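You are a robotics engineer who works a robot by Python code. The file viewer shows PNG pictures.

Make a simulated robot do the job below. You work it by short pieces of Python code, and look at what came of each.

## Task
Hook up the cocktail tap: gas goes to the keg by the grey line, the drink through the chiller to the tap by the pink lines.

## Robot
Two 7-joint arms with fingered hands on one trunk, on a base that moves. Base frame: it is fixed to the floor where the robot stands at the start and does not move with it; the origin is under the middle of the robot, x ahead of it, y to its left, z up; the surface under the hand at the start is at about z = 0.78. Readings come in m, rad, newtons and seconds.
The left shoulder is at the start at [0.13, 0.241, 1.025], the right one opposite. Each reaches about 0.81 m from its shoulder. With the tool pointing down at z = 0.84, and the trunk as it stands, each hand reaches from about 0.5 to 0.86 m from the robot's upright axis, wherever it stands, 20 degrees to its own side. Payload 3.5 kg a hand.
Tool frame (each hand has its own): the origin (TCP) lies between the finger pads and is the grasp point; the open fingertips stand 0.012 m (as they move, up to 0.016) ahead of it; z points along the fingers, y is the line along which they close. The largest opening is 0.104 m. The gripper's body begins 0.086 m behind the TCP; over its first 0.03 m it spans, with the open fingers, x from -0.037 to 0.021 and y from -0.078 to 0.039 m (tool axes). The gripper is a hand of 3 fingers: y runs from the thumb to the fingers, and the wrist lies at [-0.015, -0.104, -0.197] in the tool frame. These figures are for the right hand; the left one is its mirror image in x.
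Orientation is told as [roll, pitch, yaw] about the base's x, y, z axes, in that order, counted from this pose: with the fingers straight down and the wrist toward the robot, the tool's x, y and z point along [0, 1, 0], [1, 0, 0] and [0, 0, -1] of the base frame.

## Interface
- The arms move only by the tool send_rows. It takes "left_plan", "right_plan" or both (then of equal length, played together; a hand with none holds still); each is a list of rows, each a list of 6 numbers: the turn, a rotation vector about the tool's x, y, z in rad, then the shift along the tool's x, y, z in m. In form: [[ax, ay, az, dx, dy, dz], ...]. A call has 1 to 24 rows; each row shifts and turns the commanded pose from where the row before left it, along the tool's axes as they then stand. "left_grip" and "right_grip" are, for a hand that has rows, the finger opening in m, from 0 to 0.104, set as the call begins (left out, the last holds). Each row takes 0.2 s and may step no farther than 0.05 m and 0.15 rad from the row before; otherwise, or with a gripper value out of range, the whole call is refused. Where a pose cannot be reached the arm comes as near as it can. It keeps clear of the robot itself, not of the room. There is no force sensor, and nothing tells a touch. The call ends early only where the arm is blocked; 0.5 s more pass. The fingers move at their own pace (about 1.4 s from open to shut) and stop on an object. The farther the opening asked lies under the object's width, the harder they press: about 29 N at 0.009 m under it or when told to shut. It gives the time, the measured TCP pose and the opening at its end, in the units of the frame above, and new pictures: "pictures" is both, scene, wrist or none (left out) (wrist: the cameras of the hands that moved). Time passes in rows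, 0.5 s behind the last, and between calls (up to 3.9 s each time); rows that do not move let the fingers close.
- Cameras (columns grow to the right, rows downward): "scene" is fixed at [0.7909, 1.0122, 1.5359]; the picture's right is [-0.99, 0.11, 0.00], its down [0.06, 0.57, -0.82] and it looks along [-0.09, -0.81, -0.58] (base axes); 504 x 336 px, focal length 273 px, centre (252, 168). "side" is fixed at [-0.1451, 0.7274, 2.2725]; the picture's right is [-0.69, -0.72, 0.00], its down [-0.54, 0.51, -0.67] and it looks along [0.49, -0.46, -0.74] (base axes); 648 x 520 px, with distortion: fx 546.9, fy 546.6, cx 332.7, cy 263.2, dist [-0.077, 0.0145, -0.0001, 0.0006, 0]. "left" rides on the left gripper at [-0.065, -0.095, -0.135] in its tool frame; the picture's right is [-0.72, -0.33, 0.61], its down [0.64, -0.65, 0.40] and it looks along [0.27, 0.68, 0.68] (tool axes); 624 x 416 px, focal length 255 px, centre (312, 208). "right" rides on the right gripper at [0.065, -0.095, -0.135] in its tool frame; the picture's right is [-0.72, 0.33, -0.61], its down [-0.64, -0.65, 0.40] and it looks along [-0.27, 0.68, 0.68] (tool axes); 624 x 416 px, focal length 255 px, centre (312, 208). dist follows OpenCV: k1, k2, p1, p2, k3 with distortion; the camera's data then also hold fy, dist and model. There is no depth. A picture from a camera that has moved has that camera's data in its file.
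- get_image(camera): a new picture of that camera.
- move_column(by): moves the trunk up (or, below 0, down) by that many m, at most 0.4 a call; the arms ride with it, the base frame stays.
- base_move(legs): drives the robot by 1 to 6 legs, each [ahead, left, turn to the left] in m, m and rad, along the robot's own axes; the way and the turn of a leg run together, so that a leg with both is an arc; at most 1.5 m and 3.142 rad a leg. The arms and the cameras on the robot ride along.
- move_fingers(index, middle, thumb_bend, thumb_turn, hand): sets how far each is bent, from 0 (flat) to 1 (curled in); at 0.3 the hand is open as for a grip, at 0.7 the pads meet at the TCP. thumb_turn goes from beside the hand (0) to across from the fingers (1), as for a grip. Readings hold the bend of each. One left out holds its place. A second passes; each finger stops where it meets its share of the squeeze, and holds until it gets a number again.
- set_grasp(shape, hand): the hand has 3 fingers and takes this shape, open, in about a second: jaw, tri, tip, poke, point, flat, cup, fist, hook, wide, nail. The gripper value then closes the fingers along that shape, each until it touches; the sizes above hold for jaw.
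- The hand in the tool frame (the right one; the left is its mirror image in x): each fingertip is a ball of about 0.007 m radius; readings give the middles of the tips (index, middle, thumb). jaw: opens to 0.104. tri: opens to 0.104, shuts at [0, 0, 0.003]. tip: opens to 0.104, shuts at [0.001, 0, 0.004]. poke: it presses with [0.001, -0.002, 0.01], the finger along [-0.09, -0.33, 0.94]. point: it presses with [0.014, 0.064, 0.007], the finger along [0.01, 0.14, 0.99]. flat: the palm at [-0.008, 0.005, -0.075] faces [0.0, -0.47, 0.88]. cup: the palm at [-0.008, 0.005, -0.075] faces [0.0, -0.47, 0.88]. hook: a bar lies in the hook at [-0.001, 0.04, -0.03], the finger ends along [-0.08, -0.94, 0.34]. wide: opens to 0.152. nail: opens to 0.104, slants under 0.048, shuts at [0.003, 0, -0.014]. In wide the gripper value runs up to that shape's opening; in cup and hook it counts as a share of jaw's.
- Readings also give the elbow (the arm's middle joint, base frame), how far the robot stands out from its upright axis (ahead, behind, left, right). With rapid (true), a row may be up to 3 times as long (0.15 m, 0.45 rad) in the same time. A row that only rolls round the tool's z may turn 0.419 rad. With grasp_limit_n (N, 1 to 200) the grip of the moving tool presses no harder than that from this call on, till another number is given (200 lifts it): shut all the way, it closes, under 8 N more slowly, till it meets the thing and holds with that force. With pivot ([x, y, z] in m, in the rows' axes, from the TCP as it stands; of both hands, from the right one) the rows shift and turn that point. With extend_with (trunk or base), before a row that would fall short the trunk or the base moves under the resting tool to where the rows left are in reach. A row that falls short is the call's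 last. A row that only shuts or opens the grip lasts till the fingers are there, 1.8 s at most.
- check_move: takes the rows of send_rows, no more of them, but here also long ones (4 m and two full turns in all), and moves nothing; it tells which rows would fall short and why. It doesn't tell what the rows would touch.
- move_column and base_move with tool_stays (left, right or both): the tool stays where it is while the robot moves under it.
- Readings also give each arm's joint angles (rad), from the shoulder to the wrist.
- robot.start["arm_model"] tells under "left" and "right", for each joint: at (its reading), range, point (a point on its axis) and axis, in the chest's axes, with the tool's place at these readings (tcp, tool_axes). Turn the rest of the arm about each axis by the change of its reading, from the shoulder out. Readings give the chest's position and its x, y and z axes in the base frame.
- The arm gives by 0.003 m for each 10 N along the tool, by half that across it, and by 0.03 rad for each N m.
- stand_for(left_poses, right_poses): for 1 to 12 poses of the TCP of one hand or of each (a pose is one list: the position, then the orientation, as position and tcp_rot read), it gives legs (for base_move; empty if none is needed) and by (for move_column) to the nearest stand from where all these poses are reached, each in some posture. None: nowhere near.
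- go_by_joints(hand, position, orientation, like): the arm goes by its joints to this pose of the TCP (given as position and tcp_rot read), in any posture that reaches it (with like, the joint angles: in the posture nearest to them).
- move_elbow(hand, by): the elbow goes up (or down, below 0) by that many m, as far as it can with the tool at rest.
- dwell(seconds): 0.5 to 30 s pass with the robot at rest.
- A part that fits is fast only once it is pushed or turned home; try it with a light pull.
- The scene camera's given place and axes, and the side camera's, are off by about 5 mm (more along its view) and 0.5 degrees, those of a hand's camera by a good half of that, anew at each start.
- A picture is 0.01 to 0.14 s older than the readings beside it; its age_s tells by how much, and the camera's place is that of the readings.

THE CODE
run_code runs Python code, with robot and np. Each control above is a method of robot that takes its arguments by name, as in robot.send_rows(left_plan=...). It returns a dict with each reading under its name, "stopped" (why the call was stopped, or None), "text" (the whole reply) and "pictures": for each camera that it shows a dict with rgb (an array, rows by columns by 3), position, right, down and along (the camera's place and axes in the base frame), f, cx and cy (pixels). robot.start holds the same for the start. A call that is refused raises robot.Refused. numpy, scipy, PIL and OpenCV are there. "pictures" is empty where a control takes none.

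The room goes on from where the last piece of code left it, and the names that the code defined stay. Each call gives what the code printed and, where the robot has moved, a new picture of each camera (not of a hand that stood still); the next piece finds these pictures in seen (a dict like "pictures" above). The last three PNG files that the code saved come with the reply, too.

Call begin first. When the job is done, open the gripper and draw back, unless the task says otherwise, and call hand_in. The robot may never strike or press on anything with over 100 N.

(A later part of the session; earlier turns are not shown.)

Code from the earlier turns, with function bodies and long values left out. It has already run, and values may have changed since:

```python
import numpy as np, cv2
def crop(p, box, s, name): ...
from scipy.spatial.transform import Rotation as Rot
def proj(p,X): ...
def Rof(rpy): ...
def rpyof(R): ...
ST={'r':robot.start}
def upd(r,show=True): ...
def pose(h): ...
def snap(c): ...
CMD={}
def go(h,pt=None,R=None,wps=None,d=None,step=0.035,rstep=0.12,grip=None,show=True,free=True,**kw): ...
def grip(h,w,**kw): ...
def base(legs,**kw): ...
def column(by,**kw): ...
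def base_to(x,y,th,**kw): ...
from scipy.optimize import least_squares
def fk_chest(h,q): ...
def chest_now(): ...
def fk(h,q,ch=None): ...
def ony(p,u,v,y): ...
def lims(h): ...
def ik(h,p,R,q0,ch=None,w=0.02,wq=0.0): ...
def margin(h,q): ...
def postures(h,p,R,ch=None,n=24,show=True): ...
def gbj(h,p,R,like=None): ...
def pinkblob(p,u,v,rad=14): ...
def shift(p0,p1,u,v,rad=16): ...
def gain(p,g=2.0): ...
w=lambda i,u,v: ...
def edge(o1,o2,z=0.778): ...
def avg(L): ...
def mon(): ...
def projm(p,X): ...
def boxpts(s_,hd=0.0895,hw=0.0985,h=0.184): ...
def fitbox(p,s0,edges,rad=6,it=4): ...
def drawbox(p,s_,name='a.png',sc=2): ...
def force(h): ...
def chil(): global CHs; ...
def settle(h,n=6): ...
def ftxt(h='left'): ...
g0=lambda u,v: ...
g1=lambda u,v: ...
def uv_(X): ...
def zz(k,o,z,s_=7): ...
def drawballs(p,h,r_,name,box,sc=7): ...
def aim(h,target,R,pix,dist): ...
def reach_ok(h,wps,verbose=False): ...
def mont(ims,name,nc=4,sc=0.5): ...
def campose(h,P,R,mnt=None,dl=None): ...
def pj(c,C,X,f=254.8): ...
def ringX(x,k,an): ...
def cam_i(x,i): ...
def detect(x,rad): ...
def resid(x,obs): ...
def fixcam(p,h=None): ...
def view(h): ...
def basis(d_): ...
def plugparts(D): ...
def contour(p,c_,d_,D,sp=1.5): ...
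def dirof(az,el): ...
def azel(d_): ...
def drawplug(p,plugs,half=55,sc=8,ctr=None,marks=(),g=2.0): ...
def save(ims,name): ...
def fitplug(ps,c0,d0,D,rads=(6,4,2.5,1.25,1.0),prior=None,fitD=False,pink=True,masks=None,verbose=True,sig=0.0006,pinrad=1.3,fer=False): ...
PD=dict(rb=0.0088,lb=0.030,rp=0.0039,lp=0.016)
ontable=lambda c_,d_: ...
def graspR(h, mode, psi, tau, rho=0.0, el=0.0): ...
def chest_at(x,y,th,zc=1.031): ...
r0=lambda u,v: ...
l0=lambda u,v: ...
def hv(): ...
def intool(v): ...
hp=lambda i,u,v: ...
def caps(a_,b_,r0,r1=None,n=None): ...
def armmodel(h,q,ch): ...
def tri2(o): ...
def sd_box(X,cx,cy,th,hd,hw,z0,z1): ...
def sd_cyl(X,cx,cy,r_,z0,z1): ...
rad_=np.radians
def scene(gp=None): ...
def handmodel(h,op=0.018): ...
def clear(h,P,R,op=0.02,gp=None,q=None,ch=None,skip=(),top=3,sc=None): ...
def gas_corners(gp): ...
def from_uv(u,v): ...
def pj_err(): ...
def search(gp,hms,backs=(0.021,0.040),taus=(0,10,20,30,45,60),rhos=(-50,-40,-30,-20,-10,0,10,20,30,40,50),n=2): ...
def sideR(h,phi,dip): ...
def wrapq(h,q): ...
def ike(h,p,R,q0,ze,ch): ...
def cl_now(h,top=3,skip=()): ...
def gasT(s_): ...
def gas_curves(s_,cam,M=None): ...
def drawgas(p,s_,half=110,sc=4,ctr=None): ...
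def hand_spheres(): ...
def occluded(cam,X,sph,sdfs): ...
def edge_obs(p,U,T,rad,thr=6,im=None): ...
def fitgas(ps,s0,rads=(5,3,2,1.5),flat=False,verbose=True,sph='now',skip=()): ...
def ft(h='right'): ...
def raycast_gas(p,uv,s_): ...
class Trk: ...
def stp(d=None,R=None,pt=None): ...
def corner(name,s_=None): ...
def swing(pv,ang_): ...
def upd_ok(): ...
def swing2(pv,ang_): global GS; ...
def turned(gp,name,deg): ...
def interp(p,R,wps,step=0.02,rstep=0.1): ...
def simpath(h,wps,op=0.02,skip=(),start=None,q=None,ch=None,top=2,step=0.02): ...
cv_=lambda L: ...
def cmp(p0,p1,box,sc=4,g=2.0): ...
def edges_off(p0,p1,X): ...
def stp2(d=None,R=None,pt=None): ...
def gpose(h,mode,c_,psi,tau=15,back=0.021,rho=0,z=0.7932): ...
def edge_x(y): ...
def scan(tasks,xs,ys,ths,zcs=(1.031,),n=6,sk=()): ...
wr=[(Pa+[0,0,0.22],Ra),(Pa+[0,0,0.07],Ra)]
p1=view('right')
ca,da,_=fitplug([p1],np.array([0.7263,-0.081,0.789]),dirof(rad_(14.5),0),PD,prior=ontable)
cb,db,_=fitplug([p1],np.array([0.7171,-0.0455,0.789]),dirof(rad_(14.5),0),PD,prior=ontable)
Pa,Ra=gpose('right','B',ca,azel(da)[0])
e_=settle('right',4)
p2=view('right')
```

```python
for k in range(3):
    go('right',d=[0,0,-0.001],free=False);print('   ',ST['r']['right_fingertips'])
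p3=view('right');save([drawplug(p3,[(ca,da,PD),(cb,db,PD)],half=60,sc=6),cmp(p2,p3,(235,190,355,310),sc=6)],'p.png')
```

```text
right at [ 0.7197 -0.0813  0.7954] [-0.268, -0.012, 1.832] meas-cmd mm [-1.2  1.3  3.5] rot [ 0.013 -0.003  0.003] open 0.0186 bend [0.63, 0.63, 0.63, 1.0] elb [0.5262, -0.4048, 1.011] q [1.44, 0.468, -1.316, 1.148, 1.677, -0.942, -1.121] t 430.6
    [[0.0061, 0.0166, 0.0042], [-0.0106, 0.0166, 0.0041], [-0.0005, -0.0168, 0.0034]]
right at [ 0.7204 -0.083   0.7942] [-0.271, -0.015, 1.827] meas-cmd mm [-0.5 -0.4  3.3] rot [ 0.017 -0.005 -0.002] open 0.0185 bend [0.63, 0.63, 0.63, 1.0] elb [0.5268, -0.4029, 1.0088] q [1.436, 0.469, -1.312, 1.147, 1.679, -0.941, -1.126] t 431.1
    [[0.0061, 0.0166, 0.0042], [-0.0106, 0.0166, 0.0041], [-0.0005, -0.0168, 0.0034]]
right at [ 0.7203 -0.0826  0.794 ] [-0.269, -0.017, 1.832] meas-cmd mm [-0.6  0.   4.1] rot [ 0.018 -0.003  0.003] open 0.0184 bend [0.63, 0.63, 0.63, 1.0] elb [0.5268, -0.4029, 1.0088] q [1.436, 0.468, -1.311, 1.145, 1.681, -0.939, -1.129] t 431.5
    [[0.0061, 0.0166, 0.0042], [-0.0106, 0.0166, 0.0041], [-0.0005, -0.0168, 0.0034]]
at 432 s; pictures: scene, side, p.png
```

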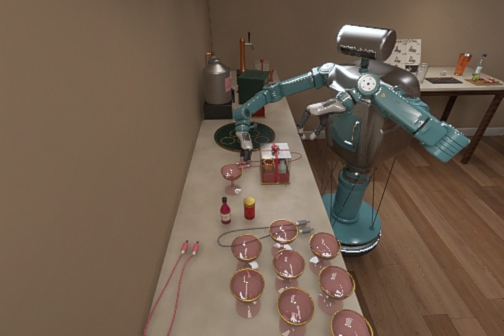

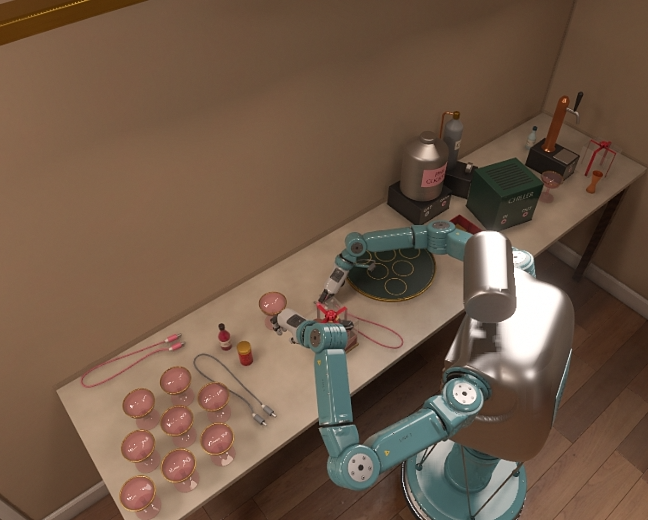

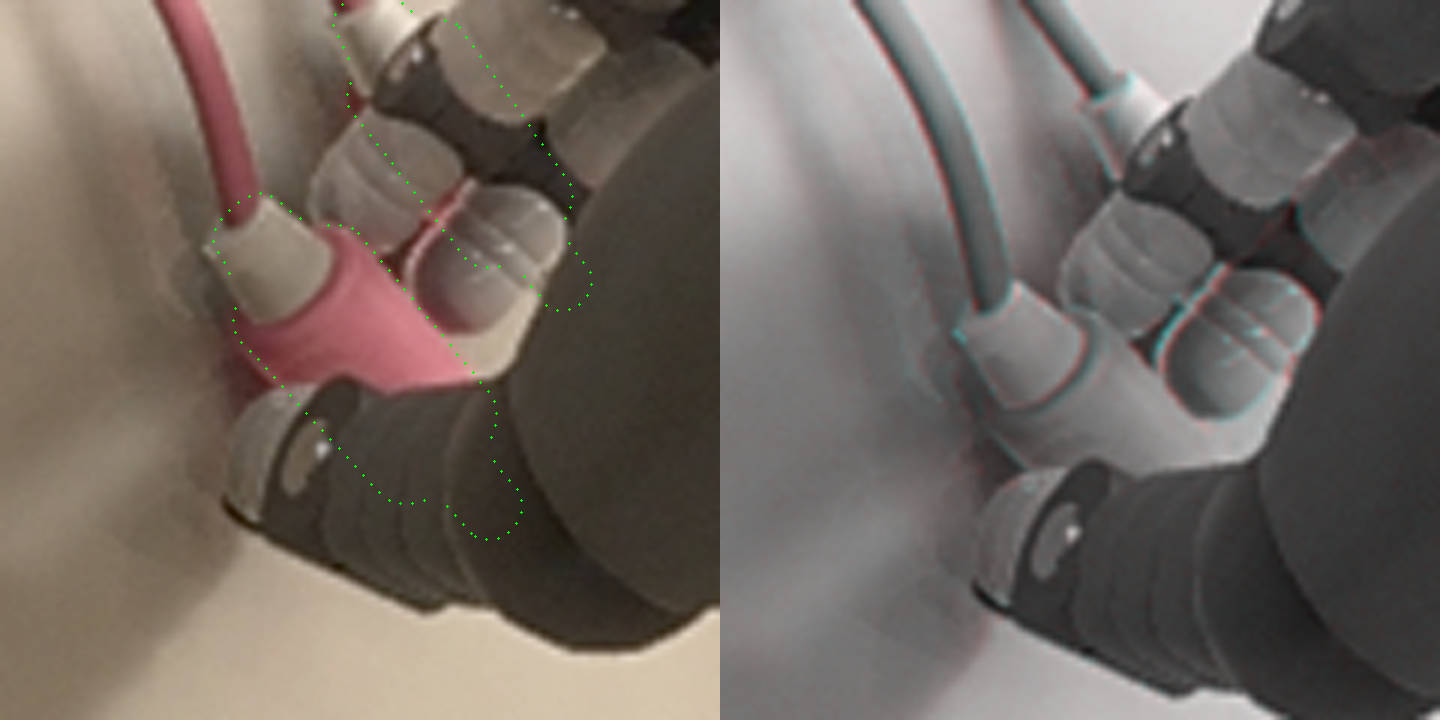

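```python
go('right',Pa+[0.0003,0,0.0003],Ra,free=False)
grip('right',0.0);upd(robot.dwell(seconds=1.0),False);print(ST['r']['right_opening'],ST['r']['right_fingertips'])
p4=view('right')
go('right',d=[0,0,0.024],step=0.008);print(ST['r']['right_opening'],ST['r']['right_fingertips'])
p5=view('right')
def tooltip(p,cl_,dl_): return p['P']+p['R']@cl_,p['R']@dl_
cl0=p3['R'].T@(ca-p3['P']);dl0=p3['R'].T@da;print(cl0,dl0)
save([drawplug(p_,[(*tooltip(p_,cl0,dl0),PD)],half=60,sc=6) for p_ in(p4,p5)],'p.png')
```

```text
right at [ 0.7196 -0.0825  0.7951] [-0.264, -0.011, 1.833] meas-cmd mm [-1.1  0.1  1.6] rot [0.011 0.001 0.004] open 0.0186 bend [0.63, 0.63, 0.63, 1.0] elb [0.5268, -0.4029, 1.0088] q [1.438, 0.468, -1.312, 1.148, 1.677, -0.946, -1.122] t 432.0
right at [ 0.7217 -0.083   0.7949] [-0.266, -0.008, 1.83] meas-cmd mm [ 1.  -0.4  1.4] rot [ 0.009 -0.002  0.001] open 0.0088 bend [0.66, 0.66, 0.66, 1.0] elb [0.5253, -0.4049, 1.008] q [1.442, 0.466, -1.314, 1.145, 1.672, -0.948, -1.119] t 433.2
  tips [[0.0084, 0.0107, 0.0039], [-0.0098, 0.0126, 0.0035], [-0.001, -0.013, 0.0032]]
0.0085 [[0.0084, 0.0107, 0.0039], [-0.011, 0.0128, 0.0038], [-0.001, -0.013, 0.0032]]
right at [ 0.7196 -0.0834  0.8193] [-0.264, -0.003, 1.831] meas-cmd mm [-1.1 -0.8  1.8] rot [ 0.003 -0.001  0.002] open 0.0087 bend [0.65, 0.69, 0.66, 1.0] elb [0.5336, -0.406, 1.0224] q [1.489, 0.483, -1.33, 1.18, 1.689, -0.972, -1.082] t 435.6
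0.0087 [[0.0033, 0.0129, 0.0039], [-0.0113, 0.0102, 0.0025], [0.0035, -0.0129, 0.0033]]
[-0.0045 -0.0004  0.0069] [-0.9634 -0.002   0.2681]
at 436 s; pictures: scene, right, side, p.png
```

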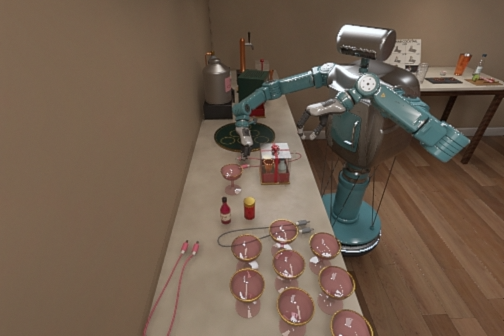

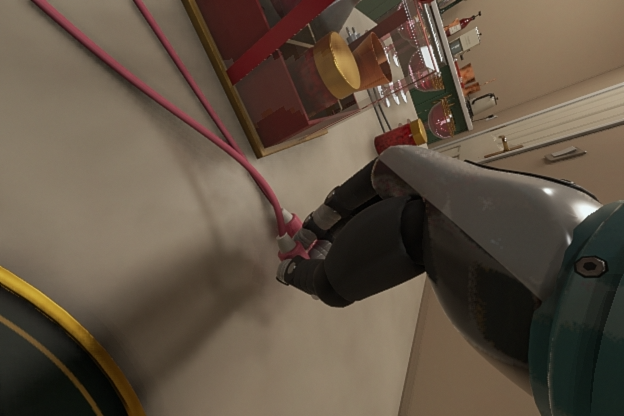

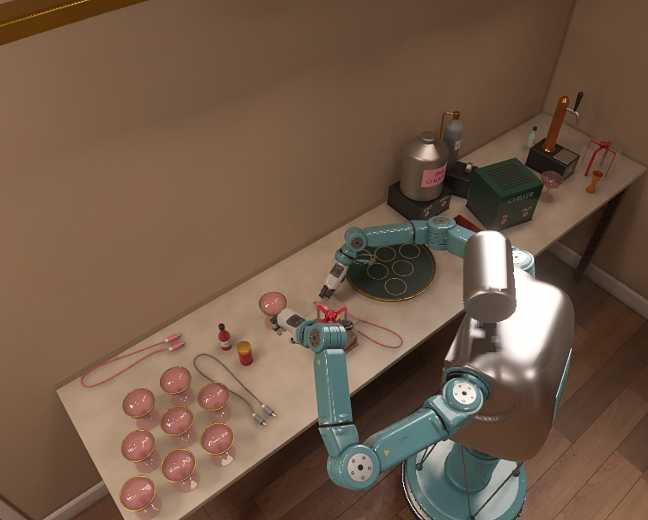

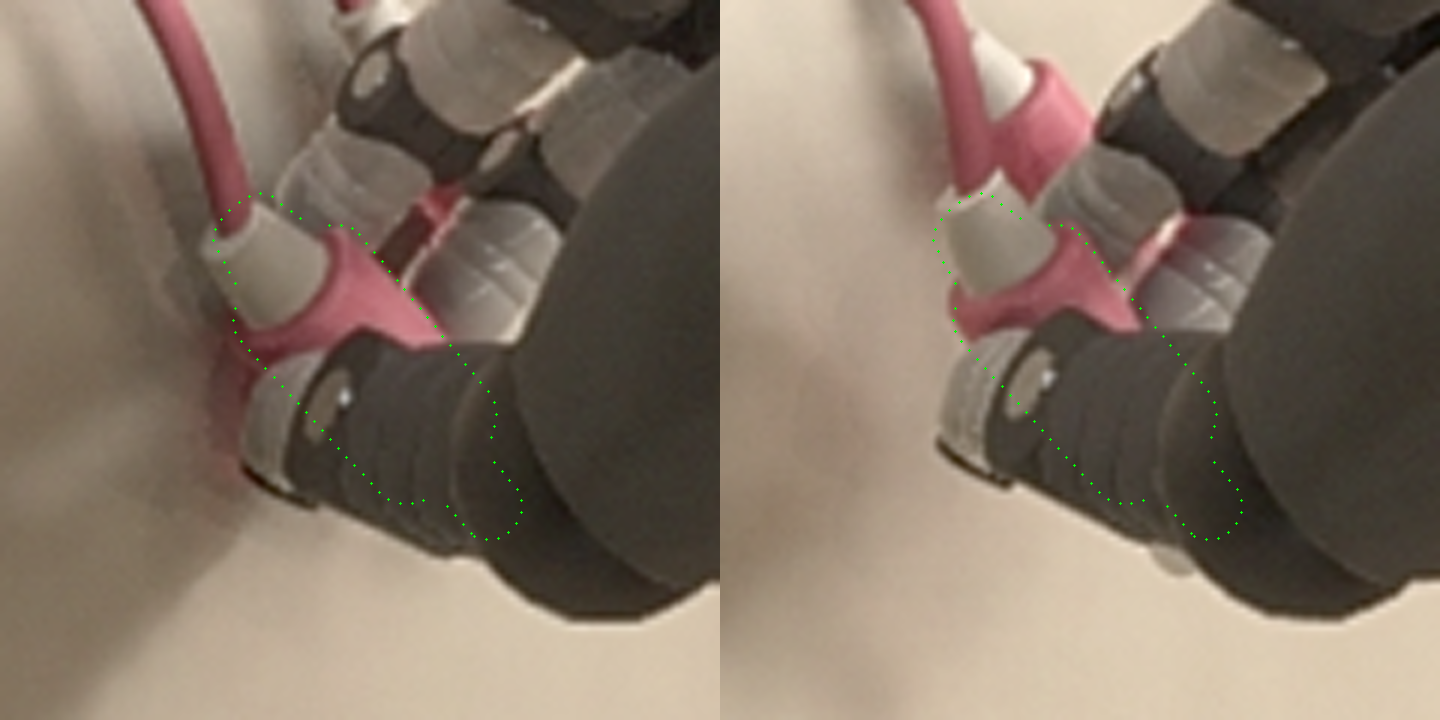

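```python
ims=[];ps_=[]
for k in range(3):
    upd(robot.dwell(seconds=2.0),False);print(ST['r']['right_opening'],ST['r']['right_fingertips'],ST['r']['right_bend'])
    p_=view('right');ps_.append(p_);ims.append(drawplug(p_,[(*tooltip(p_,cl0,dl0),PD)],half=50,sc=5))
save(ims,'p.png');save(cmp(p5,ps_[-1],(245,200,365,320),sc=6),'c.png')
```

```text
0.0087 [[0.0033, 0.0129, 0.0039], [-0.0117, 0.0113, 0.0034], [0.0015, -0.0129, 0.0028]] [0.65, 0.68, 0.66, 1.0]
0.0086 [[0.0033, 0.0129, 0.0039], [-0.0113, 0.0125, 0.0038], [-0.0035, -0.0118, 0.0018]] [0.65, 0.66, 0.66, 1.0]
0.008 [[0.0033, 0.0129, 0.0039], [-0.0108, 0.0114, 0.0047], [-0.0012, -0.0132, 0.004]] [0.65, 0.67, 0.66, 1.0]
at 442 s; pictures: scene, side, p.png, c.png
```

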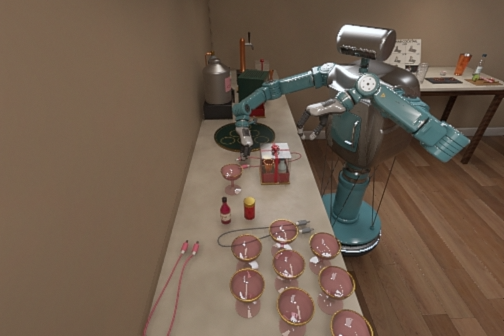

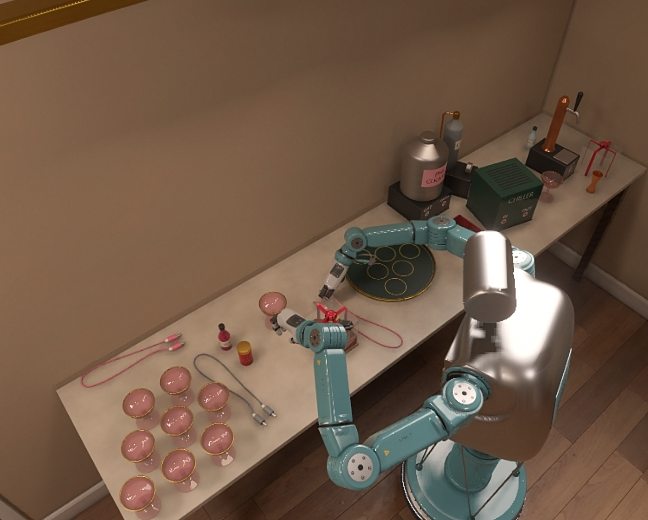

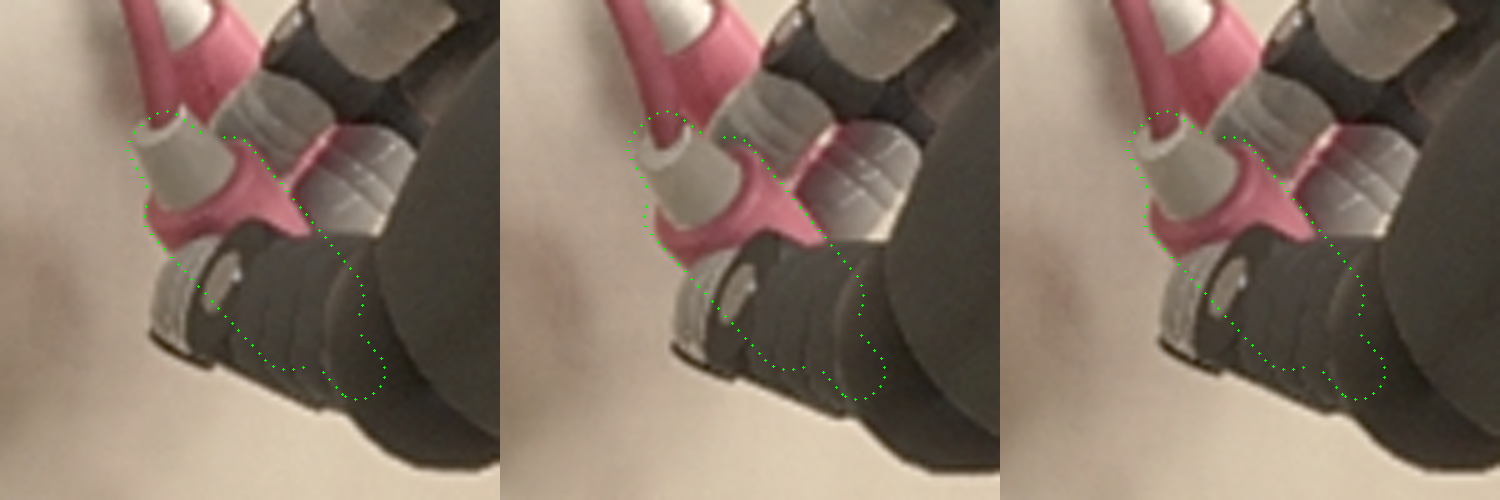

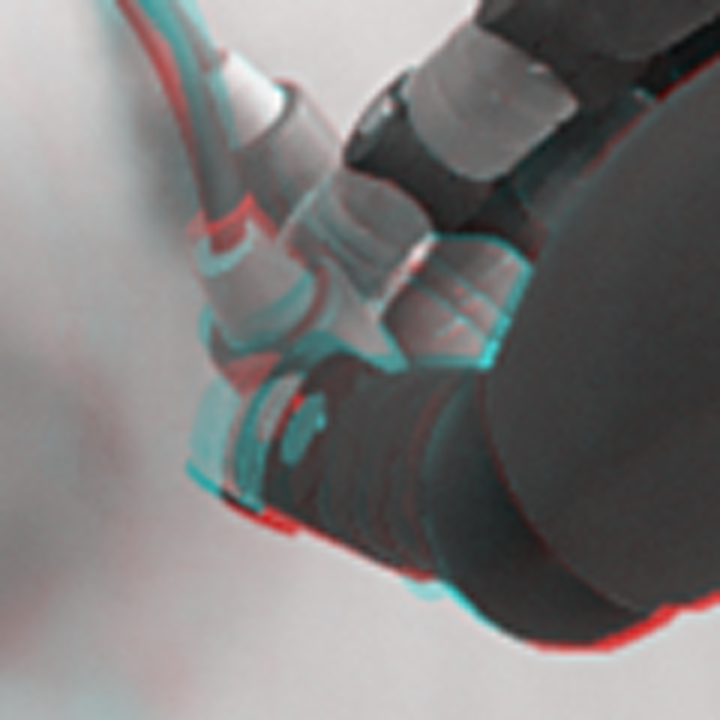

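```python
def watch(h,n=8,dt=0.5):
    for k in range(n):
        r=upd(robot.dwell(seconds=dt),False);print(r['time'],r[h+'_opening'],np.round(np.array(r[h+'_fingertips'])*1000,1).tolist(),r[h+'_bend'])
watch('right',8)
grip('right',0.0,grasp_limit_n=12)
watch('right',8)
```

```text
442.6 0.0079 [[3.3, 12.9, 3.9], [-10.4, 12.1, 2.3], [-1.2, -13.2, 4.0]] [0.65, 0.67, 0.66, 1.0]
443.1 0.0079 [[3.3, 12.9, 3.9], [-10.4, 12.1, 2.3], [-1.2, -13.2, 4.0]] [0.65, 0.67, 0.66, 1.0]
443.6 0.0079 [[3.3, 12.9, 3.9], [-11.2, 11.7, 4.1], [-1.2, -13.2, 4.0]] [0.65, 0.67, 0.66, 1.0]
444.1 0.0079 [[3.3, 12.9, 3.9], [-11.2, 11.7, 4.1], [-1.2, -13.2, 4.0]] [0.65, 0.66, 0.66, 1.0]
444.6 0.0079 [[3.3, 12.9, 3.9], [-11.2, 11.7, 4.1], [-1.2, -13.2, 4.0]] [0.65, 0.66, 0.66, 1.0]
445.1 0.0079 [[3.3, 12.9, 3.9], [-11.2, 11.7, 4.1], [-1.2, -13.2, 4.0]] [0.65, 0.66, 0.66, 1.0]
445.6 0.0079 [[3.3, 12.9, 3.9], [-11.2, 11.7, 4.1], [-1.2, -13.2, 4.0]] [0.65, 0.66, 0.66, 1.0]
446.1 0.0079 [[3.3, 12.9, 3.9], [-11.2, 11.7, 4.1], [-1.2, -13.2, 4.0]] [0.65, 0.66, 0.66, 1.0]
right at [ 0.7197 -0.0835  0.8191] [-0.264, -0.003, 1.831] meas-cmd mm [-0.7 -0.7  1.1] rot [ 0.002 -0.001  0.002] open 0.0081 bend [0.65, 0.66, 0.66, 1.0] elb [0.5336, -0.406, 1.0224] q [1.487, 0.483, -1.33, 1.178, 1.689, -0.972, -1.084] t 446.8
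  tips [[0.0068, 0.0134, 0.0042], [-0.0122, 0.0117, 0.0041], [-0.0012, -0.0132, 0.004]]
447.3 0.0085 [[6.8, 13.4, 4.2], [-11.5, 13.4, 4.0], [-1.2, -13.2, 4.0]] [0.65, 0.65, 0.66, 1.0]
447.8 0.0091 [[6.5, 12.6, 4.5], [-12.3, 11.9, 3.6], [-0.5, -14.0, 3.0]] [0.65, 0.66, 0.66, 1.0]
448.3 0.009 [[6.5, 12.6, 4.5], [-12.3, 11.9, 3.6], [-0.5, -14.0, 3.0]] [0.65, 0.66, 0.66, 1.0]
448.8 0.009 [[6.5, 12.6, 4.5], [-12.3, 11.9, 3.6], [-0.5, -14.0, 3.0]] [0.65, 0.66, 0.66, 1.0]
449.3 0.009 [[6.5, 12.6, 4.5], [-12.3, 11.9, 3.6], [-0.5, -14.0, 3.0]] [0.65, 0.66, 0.66, 1.0]
449.8 0.009 [[6.5, 12.6, 4.5], [-12.3, 11.9, 3.6], [-0.5, -14.0, 3.0]] [0.65, 0.66, 0.66, 1.0]
450.3 0.009 [[6.5, 12.6, 4.5], [-12.3, 11.9, 3.6], [-0.5, -14.0, 3.0]] [0.65, 0.66, 0.66, 1.0]
450.8 0.009 [[6.5, 12.6, 4.5], [-12.3, 11.9, 3.6], [-0.5, -14.0, 3.0]] [0.65, 0.66, 0.66, 1.0]
at 451 s; pictures: scene, side
```

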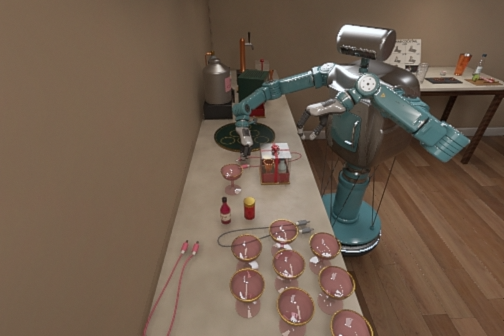

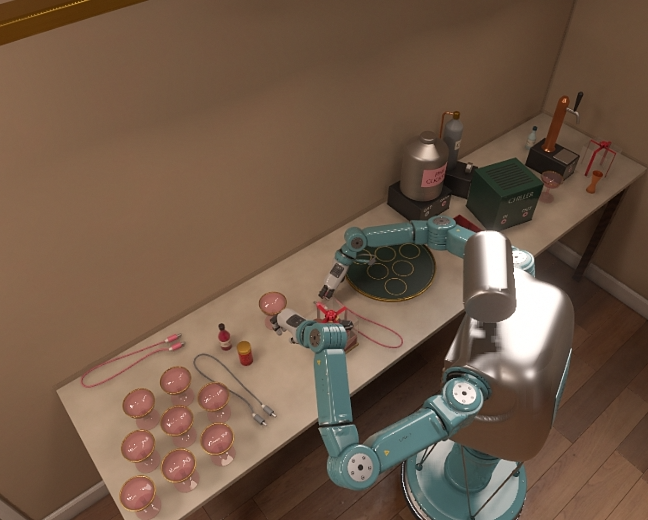

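```python
ps_=[]
for k in range(4):
    p_=view('right');ps_.append(p_);upd(robot.dwell(seconds=1.0),False)
save([drawplug(p_,[(*tooltip(p_,cl0,dl0),PD)],half=50,sc=4) for p_ in ps_],'p.png');save([cmp(ps_[0],ps_[k],(245,200,365,320),sc=4) for k in (1,2,3)],'c.png')
```

```text
at 455 s; pictures: scene, side, p.png, c.png
```

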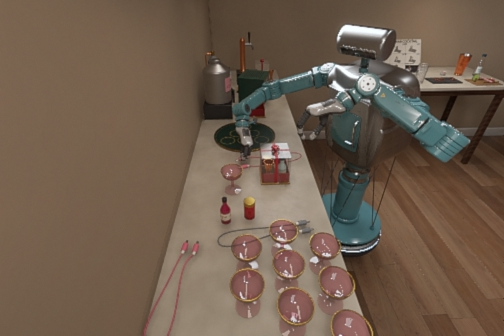

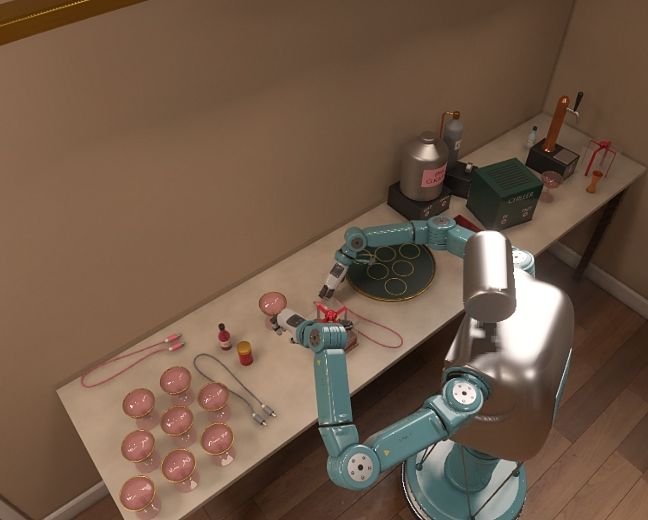

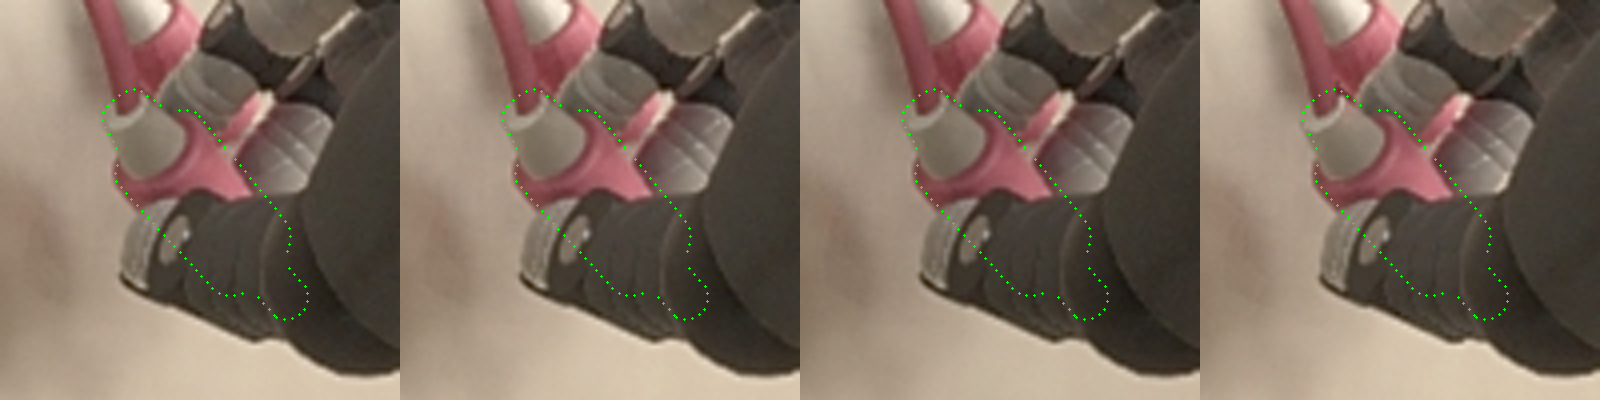

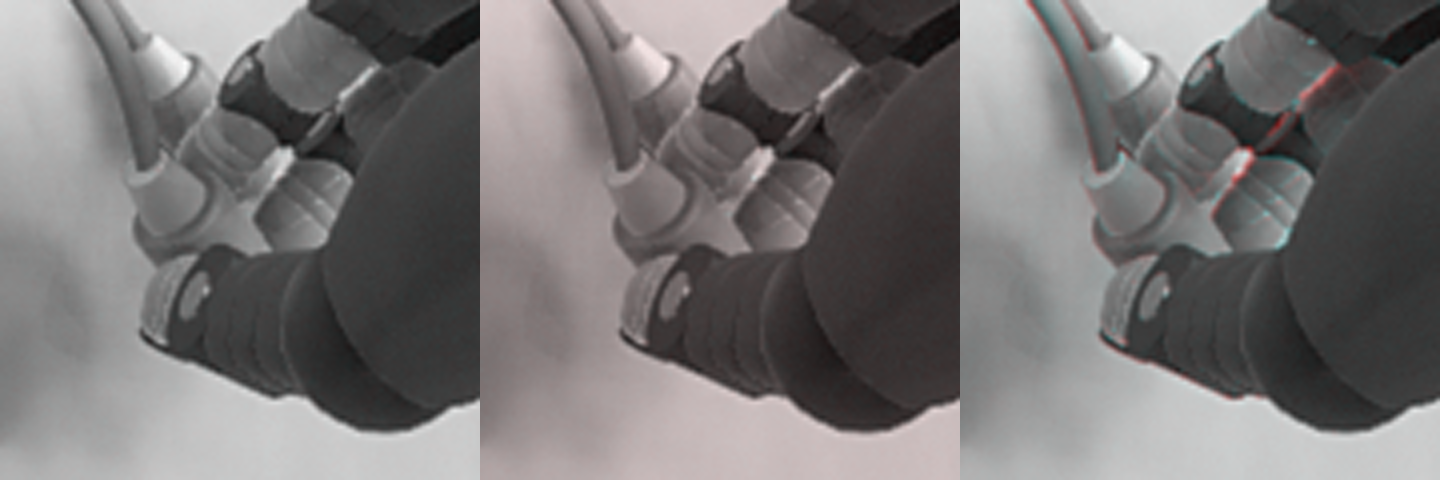

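```python
OTH={'left':'right','right':'left'}
def body_spheres(h,P=None,R=None,q=None,op=None,ch=None,arm=True):
    r=ST['r']
    if P is None: P,R=pose(h)
    q=r[h+'_joint angles'] if q is None else q;op=max(0,r[h+'_opening']) if op is None else op
    Sx=np.concatenate(list(handmodel(h,op).values()));out=[np.c_[P+Sx[:,:3]@R.T,Sx[:,3]]]
    if arm: out+=list(armmodel(h,q,ch or chest_now()).values())
    return np.concatenate(out)
def sphdist(A_,B_): return (np.linalg.norm(A_[:,None,:3]-B_[None,:,:3],axis=2)-A_[:,None,3]-B_[None,:,3])
def camof(h,P,R):
    c_,C_=campose(h,P,R);return dict(position=c_,right=C_[:,0],down=C_[:,1],along=C_[:,2],f=254.8,cx=311.5,cy=207.5)
def planview(h,X,vd,dist=0.16,pix=None,q0=None,other=None,cm=0.03,wd=1.0,ch=None,wq=0.15,skip=(),show=True,op=None):
    ch=ch or chest_now();L=lims(h);mid=L.mean(1);half=(L[:,1]-L[:,0])/2
    q0=np.array(ST['r'][h+'_joint angles'] if q0 is None else q0);X=np.array(X,float);vd=np.array(vd,float)/np.linalg.norm(vd)
    pix=np.array(pix if pix is not None else ((450,220) if h=='left' else (173,220)),float)
    O_=body_spheres(OTH[h])[::2] if other is None else other[::2];sc={k:v for k,v in scene().items() if k not in skip}
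    op=max(0,ST['r'][h+'_opening']) if op is None else op
    Hs=np.concatenate(list(handmodel(h,op).values()))[::2]
    def f(q):
        P,R,_=fk(h,q,ch);cam=camof(h,P,R);d_=X-cam['position'];n_=np.linalg.norm(d_);d_=d_/n_
        want=cam['along']+cam['right']*(pix[0]-311.5)/254.8+cam['down']*(pix[1]-207.5)/254.8;want/=np.linalg.norm(want)
        Sx=np.concatenate([np.c_[P+Hs[:,:3]@R.T,Hs[:,3]]]+[v[::2] for v in armmodel(h,q,ch).values()])
        ds=np.min([f_(Sx[:,:3]) for f_ in sc.values()],0)-Sx[:,3];do=sphdist(Sx,O_).min(1)
        return np.r_[(d_-want)*5,(n_-dist)*25,(d_-vd)*3*wd,0.8*((q-mid)/half)**5,wq*(q-q0),np.sqrt((np.maximum(0,cm-ds)**2).sum()+1e-12)*40,np.sqrt((np.maximum(0,cm-do)**2).sum()+1e-12)*40]
    so=least_squares(f,np.clip(q0,L[:,0]+.01,L[:,1]-.01),bounds=(L[:,0],L[:,1]),max_nfev=60);q=so.x
    P,R,_=fk(h,q,ch);cam=camof(h,P,R);d_=X-cam['position']
    if show: print('view',h,'P',np.round(P,3),'rpy',np.round(rpyof(R),2),'q',np.round(q,2),'pix',np.round(proj(cam,X)),'dist %.3f'%np.linalg.norm(d_),'az/el',np.round(np.degrees(azel(d_/np.linalg.norm(d_)))),'cost %.2f'%so.cost,clear(h,P,R,op,q=q,ch=ch,top=2,skip=skip),'other %.0f'%(1000*sphdist(body_spheres(h,P,R,q,op,ch),O_).min()))
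    return P,R,q
def simpath(h,wps,op=None,skip=(),start=None,q=None,ch=None,top=2,step=0.02,other=None):
    p,R=start or CMD[h];q=np.array(ST['r'][h+'_joint angles'] if q is None else q);ch=ch or chest_now();sc=scene()
    op=max(0,ST['r'][h+'_opening']) if op is None else op
    O_=body_spheres(OTH[h]) if other is None else other;low=1e9
    for i,seg in enumerate(interp(p,R,wps,step)):
        worst={};em=0;mm=9;do=9
        for pp,RR in seg:
            q,e_,pts=ik(h,pp,RR,q,ch,w=0.01,wq=0.05);em=max(em,e_);mm=min(mm,margin(h,q).min())
            do=min(do,sphdist(body_spheres(h,pp,RR,q,op,ch),O_).min())
            for d_,k,nm in clear(h,pp,RR,op,q=q,ch=ch,skip=skip,top=top,sc=sc):
                if k not in worst or d_<worst[k][0]: worst[k]=(d_,k,nm)
        print(' seg',i,'ikerr %.4f margin %.2f'%(em,mm),'q',np.round(q,2),sorted(worst.values())[:top+1],'other %.0f'%(do*1000))
        low=min(low,do*1000,min(worst.values())[0],-1 if em>0.003 else 1e9)
    simpath.low=low
    return q
def safego(h,wps,lim=15,skip=(),**kw):
    simpath(h,wps,skip=skip)
    if simpath.low<lim: print('NOT MOVED: clearance',simpath.low);return False
    if not reach_ok(h,wps): print('NOT MOVED: reach');return False
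    go(h,wps=wps,**kw);return True
wr=[(np.array([0.72,-0.085,0.90]),CMD['right'][1]),(np.array([0.66,-0.15,1.0]),CMD['right'][1])]
safego('right',wr,step=0.015)
X_=pose('right')[0]+0.015*dirof(0.25,0)
Pv,Rv,qv=planview('left',X_,dirof(rad_(-110),rad_(-20)),0.15)
Pv2,Rv2,qv2=planview('left',X_,dirof(rad_(-80),rad_(-10)),0.15)
```

```text
seg 0 ikerr 0.0000 margin 0.89 q [ 1.62  0.51 -1.29  1.24  1.72 -1.1  -0.98] [(32.7, 'gift', 'index'), (42.0, 'table', 'index')] other 341
 seg 1 ikerr 0.0000 margin 0.76 q [ 1.76  0.78 -1.22  1.64  1.79 -1.25 -0.75] [(44.4, 'gift', 'index'), (121.9, 'table', 'index'), (149.1, 'tray', 'thumb')] other 341
right at [ 0.6588 -0.1502  0.9987] [-0.266, -0.003, 1.831] meas-cmd mm [-1.2 -0.2 -1.3] rot [ 0.003 -0.003  0.002] open 0.0084 bend [0.65, 0.66, 0.67, 1.0] elb [0.5194, -0.49, 1.1041] q [1.756, 0.782, -1.229, 1.648, 1.796, -1.232, -0.759] t 458.3
view left P [ 0.652 -0.116  0.925] rpy [-1.27  0.86 -0.28] q [ 1.57 -0.12 -1.11  0.43  1.94 -1.42  0.77] pix [451. 231.] dist 0.153 az/el [-101.  -26.] cost 0.30 [(27.3, 'gift', 'palm'), (102.8, 'glass2', 'flange')] other 46
view left P [ 0.714 -0.121  0.927] rpy [-1.13 -0.02 -0.23] q [ 1.4  -0.03 -0.98  0.67  1.99 -0.9   0.03] pix [456. 217.] dist 0.154 az/el [-78. -16.] cost 0.16 [(28.7, 'gift', 'forearm'), (82.3, 'glass2', 'wrist')] other 62
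at 458 s; pictures: scene, right, side
```

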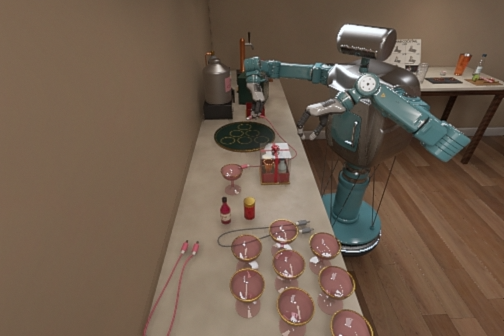

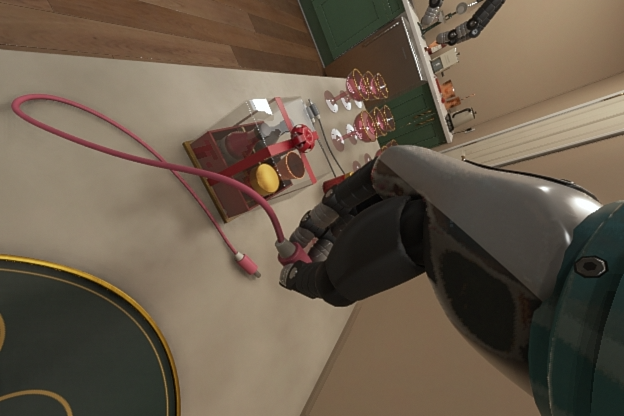

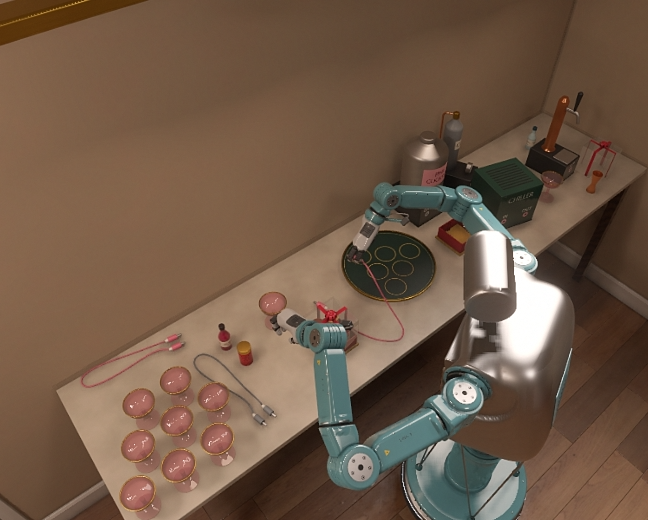

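```python
safego('right',[(np.array([0.64,-0.14,1.09]),CMD['right'][1])],step=0.015)
X_=pose('right')[0]+0.015*dirof(0.25,0)
Pv,Rv,qv=planview('left',X_,dirof(rad_(-100),rad_(-15)),0.14,pix=(430,170),cm=0.04)
safego('left',[(Pv+[0,0.12,0.05],Rv),(Pv,Rv)])
pl=view('left');pr=view('right')
P_,R_=pose('right');save(drawplug(pl,[(P_+R_@cl0,R_@dl0,PD)],half=70,sc=7,g=1.5),'p.png')
```

```text
seg 0 ikerr 0.0000 margin 0.63 q [ 1.94  0.71 -1.18  1.59  1.87 -1.38 -0.65] [(132.2, 'gift', 'middle'), (213.9, 'tray', 'thumb'), (234.9, 'keg', 'elbow')] other 330
right at [ 0.6408 -0.1415  1.0892] [-0.264, -0.003, 1.831] meas-cmd mm [ 0.8 -1.5 -0.8] rot [ 0.002 -0.     0.001] open 0.0084 bend [0.65, 0.66, 0.67, 1.0] elb [0.5267, -0.4691, 1.1432] q [1.918, 0.698, -1.152, 1.573, 1.859, -1.396, -0.665] t 460.3
view left P [ 0.58  -0.134  1.041] rpy [-1.99  1.05 -0.91] q [ 1.48  0.07 -0.96  0.98  2.13 -1.51  1.38] pix [430. 172.] dist 0.140 az/el [-98. -15.] cost 0.09 [(70.7, 'gift', 'palm'), (169.8, 'glass2', 'wrist')] other 40
 seg 0 ikerr 0.0000 margin 0.27 q [ 1.66  0.27 -1.07  0.85  2.38 -1.71  1.28] [(89.7, 'gift', 'middle'), (183.0, 'glass2', 'palm'), (271.2, 'jar', 'middle')] other 83
 seg 1 ikerr 0.0000 margin 0.35 q [ 1.54  0.11 -1.12  0.98  2.28 -1.44  1.33] [(67.2, 'gift', 'palm'), (169.9, 'glass2', 'wrist')] other 40
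left at [ 0.5777 -0.1329  1.0401] [-1.982, 1.048, -0.907] meas-cmd mm [-2.4  0.9 -0.8] rot [-0.003 -0.005 -0.   ] open 0.0194 bend [0.62, 0.62, 0.63, 1.0] elb [0.3769, 0.1783, 1.0358] q [1.536, 0.113, -1.094, 0.988, 2.264, -1.449, 1.335] t 466.0
at 466 s; pictures: scene, right, left, side, p.png
```

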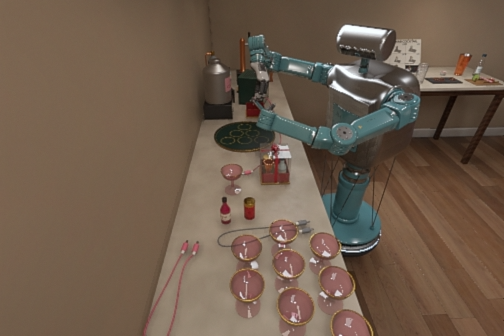

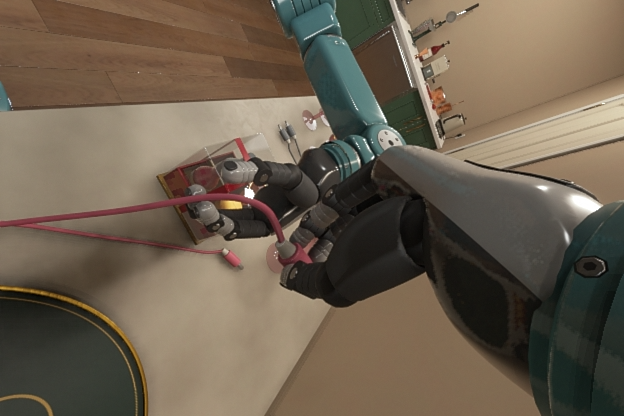

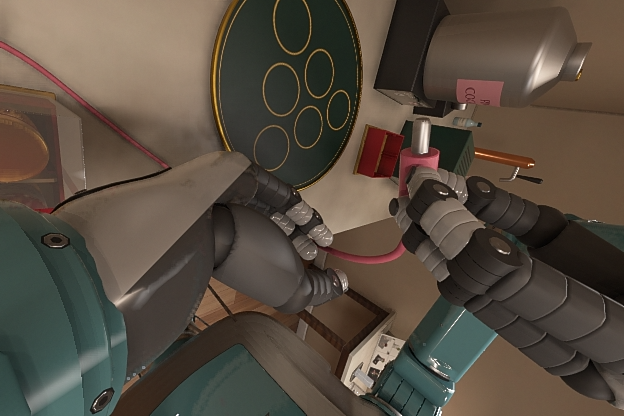

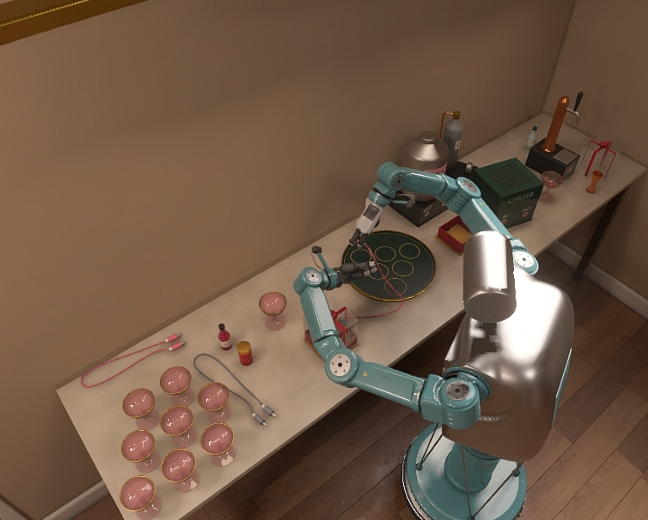

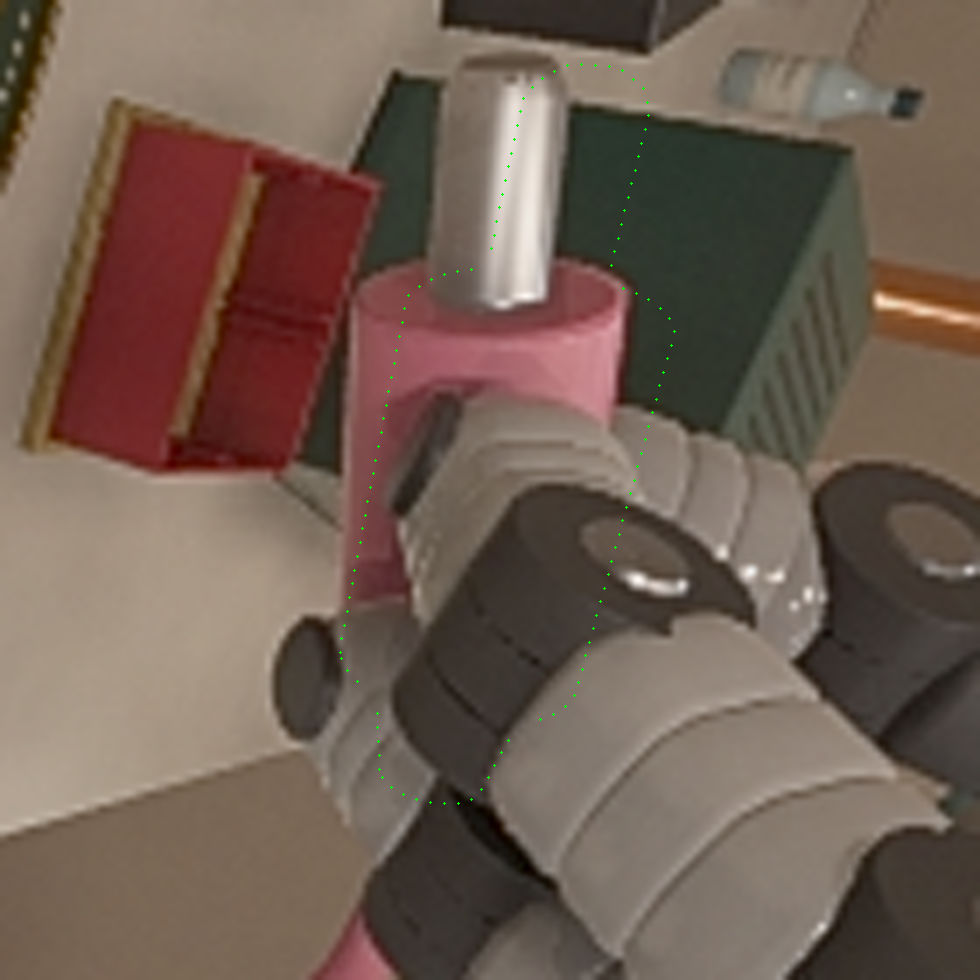

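```python
def handmask(p,X,holder,grow=0.001,sph=None):
    # mask of what the hands hide in front of point X
    Sx=np.concatenate([body_spheres(h_,op=max(0,ST['r'][h_+'_opening'])-0.002,arm=False) for h_ in('left','right')]) if sph is None else sph
    m=np.zeros((416,624),np.uint8);D_=Sx[:,:3]-p['position'];zz=D_@p['along'];L_=np.linalg.norm(D_,axis=1);Lx=np.linalg.norm(X-p['position'])
    for s1,z1,l1 in zip(Sx,zz,L_):
        if z1<0.02 or l1>Lx+0.004 or l1<0.045: continue
        u_=proj(p,s1[:3]);cv2.circle(m,(int(round(u_[0])),int(round(u_[1]))),int(round((s1[3]+grow)*p['f']/z1*np.sqrt(l1/z1))),1,-1)
    return m>0
INH={}
def inhand(h,ps,cl_,dl_,D,pink=True,rads=(10,6,4,2.5,1.25,1.0),draw=True,sig=0.0006,name='p.png'):
    P,R=pose(h);c_=P+R@cl_;ms=[handmask(p_,c_,h) for p_ in ps]
    c_,d_,_=fitplug(ps,c_,R@dl_,D,rads=rads,masks=ms,pink=pink,sig=sig)
    cl_,dl_=R.T@(c_-P),R.T@d_;tip=cl_+0.031*dl_
    print('in hand c',np.round(cl_*1000,1),'d',np.round(dl_,3),'tip',np.round(tip*1000,1))
    if draw:
        ims=[]
        for p_,m,o_ in zip(ps,ms,fitplug.off):
            q_=dict(p_);q_['rgb']=np.where(m[...,None],p_['rgb']*np.array([1,1,1.35]),p_['rgb']).clip(0,255).astype(np.uint8)
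            ims.append(drawplug(q_,[(c_+o_,d_,D)],half=60,sc=6,g=1.5))
        save(ims,name)
    return cl_,dl_
Ry=Rot.from_euler('y',rad_(6)).as_matrix()
cl1,dl1=inhand('right',[pl,pr],cl0+[0,0,0.002],Ry@dl0,PD)
```

```text
plug c [ 0.6479 -0.1385  1.0819] az/el deg [17.9 -6.3] n [(51, 42), (8, 0)] med px 0.24  [[-0.2, 0.8, 0.8], [0.2, -0.8, -0.8]]
in hand c [-5.4  1.3  9.1] d [-0.929  0.051  0.366] tip [-34.2   2.9  20.5]
at 466 s; pictures: p.png
```

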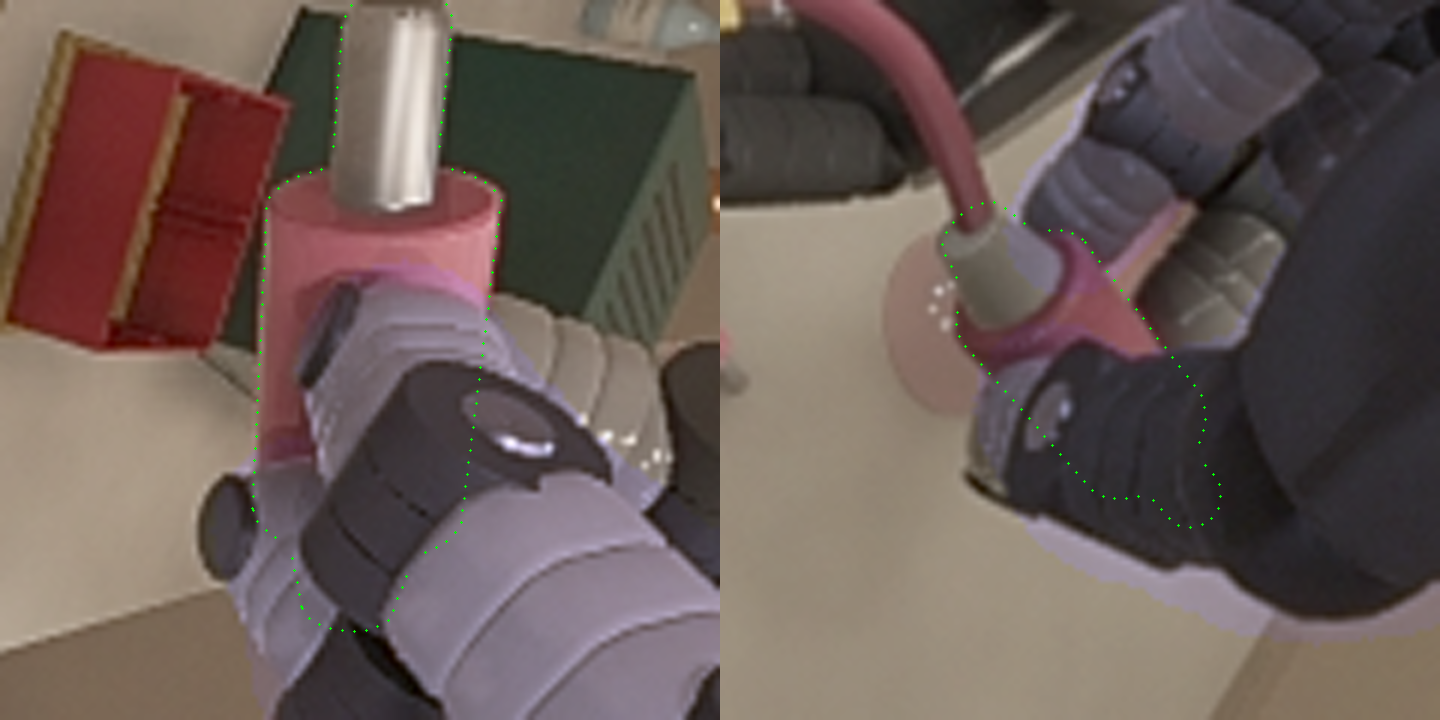

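```python
INH['right']=(cl1,dl1,PD)
safego('left',[(Pv+[0,0.12,0.05],Rv),(np.array([0.58,0.15,1.12]),Rof([0,-0.3,-0.1]))])
base_to(-0.15,-0.12,0.1)
pS=snap('side');crop(pS,(250,180,480,400),4,'s.png')
```

```text
seg 0 ikerr 0.0000 margin 0.28 q [ 1.65  0.25 -1.01  0.83  2.33 -1.73  1.29] [(67.0, 'gift', 'palm'), (174.9, 'glass2', 'wrist')] other 44
 seg 1 ikerr 0.0000 margin 0.24 q [ 1.96  0.85 -1.18  1.9   1.26 -1.28  0.68] [(95.4, 'gift', 'middle'), (186.3, 'glass2', 'palm')] other 89
left at [0.5804 0.1507 1.12  ] [0.0, -0.306, -0.1] meas-cmd mm [ 0.4  0.7 -0. ] rot [-0.001 -0.006  0.   ] open 0.0194 bend [0.62, 0.62, 0.63, 1.0] elb [0.2385, 0.3445, 1.1476] q [1.932, 0.852, -1.154, 1.904, 1.25, -1.281, 0.681] t 470.9
t 473.6 stopped None base [-0.1437, -0.1155, 0.105] trunk [-0.203, 0.551]
  left [0.4155, 0.1066, 1.1224] [0.001, -0.3, -0.296] open 0.0194 elb [0.1205, 0.3651, 1.1484] q [1.936, 0.848, -1.154, 1.899, 1.253, -1.286, 0.677]
  right [0.418, -0.1916, 1.0893] [-0.264, -0.003, 1.637] open 0.0092 elb [0.2358, -0.4911, 1.15] q [1.93, 0.705, -1.175, 1.574, 1.873, -1.382, -0.67]
at 474 s; pictures: scene, right, left, side, s.png
```

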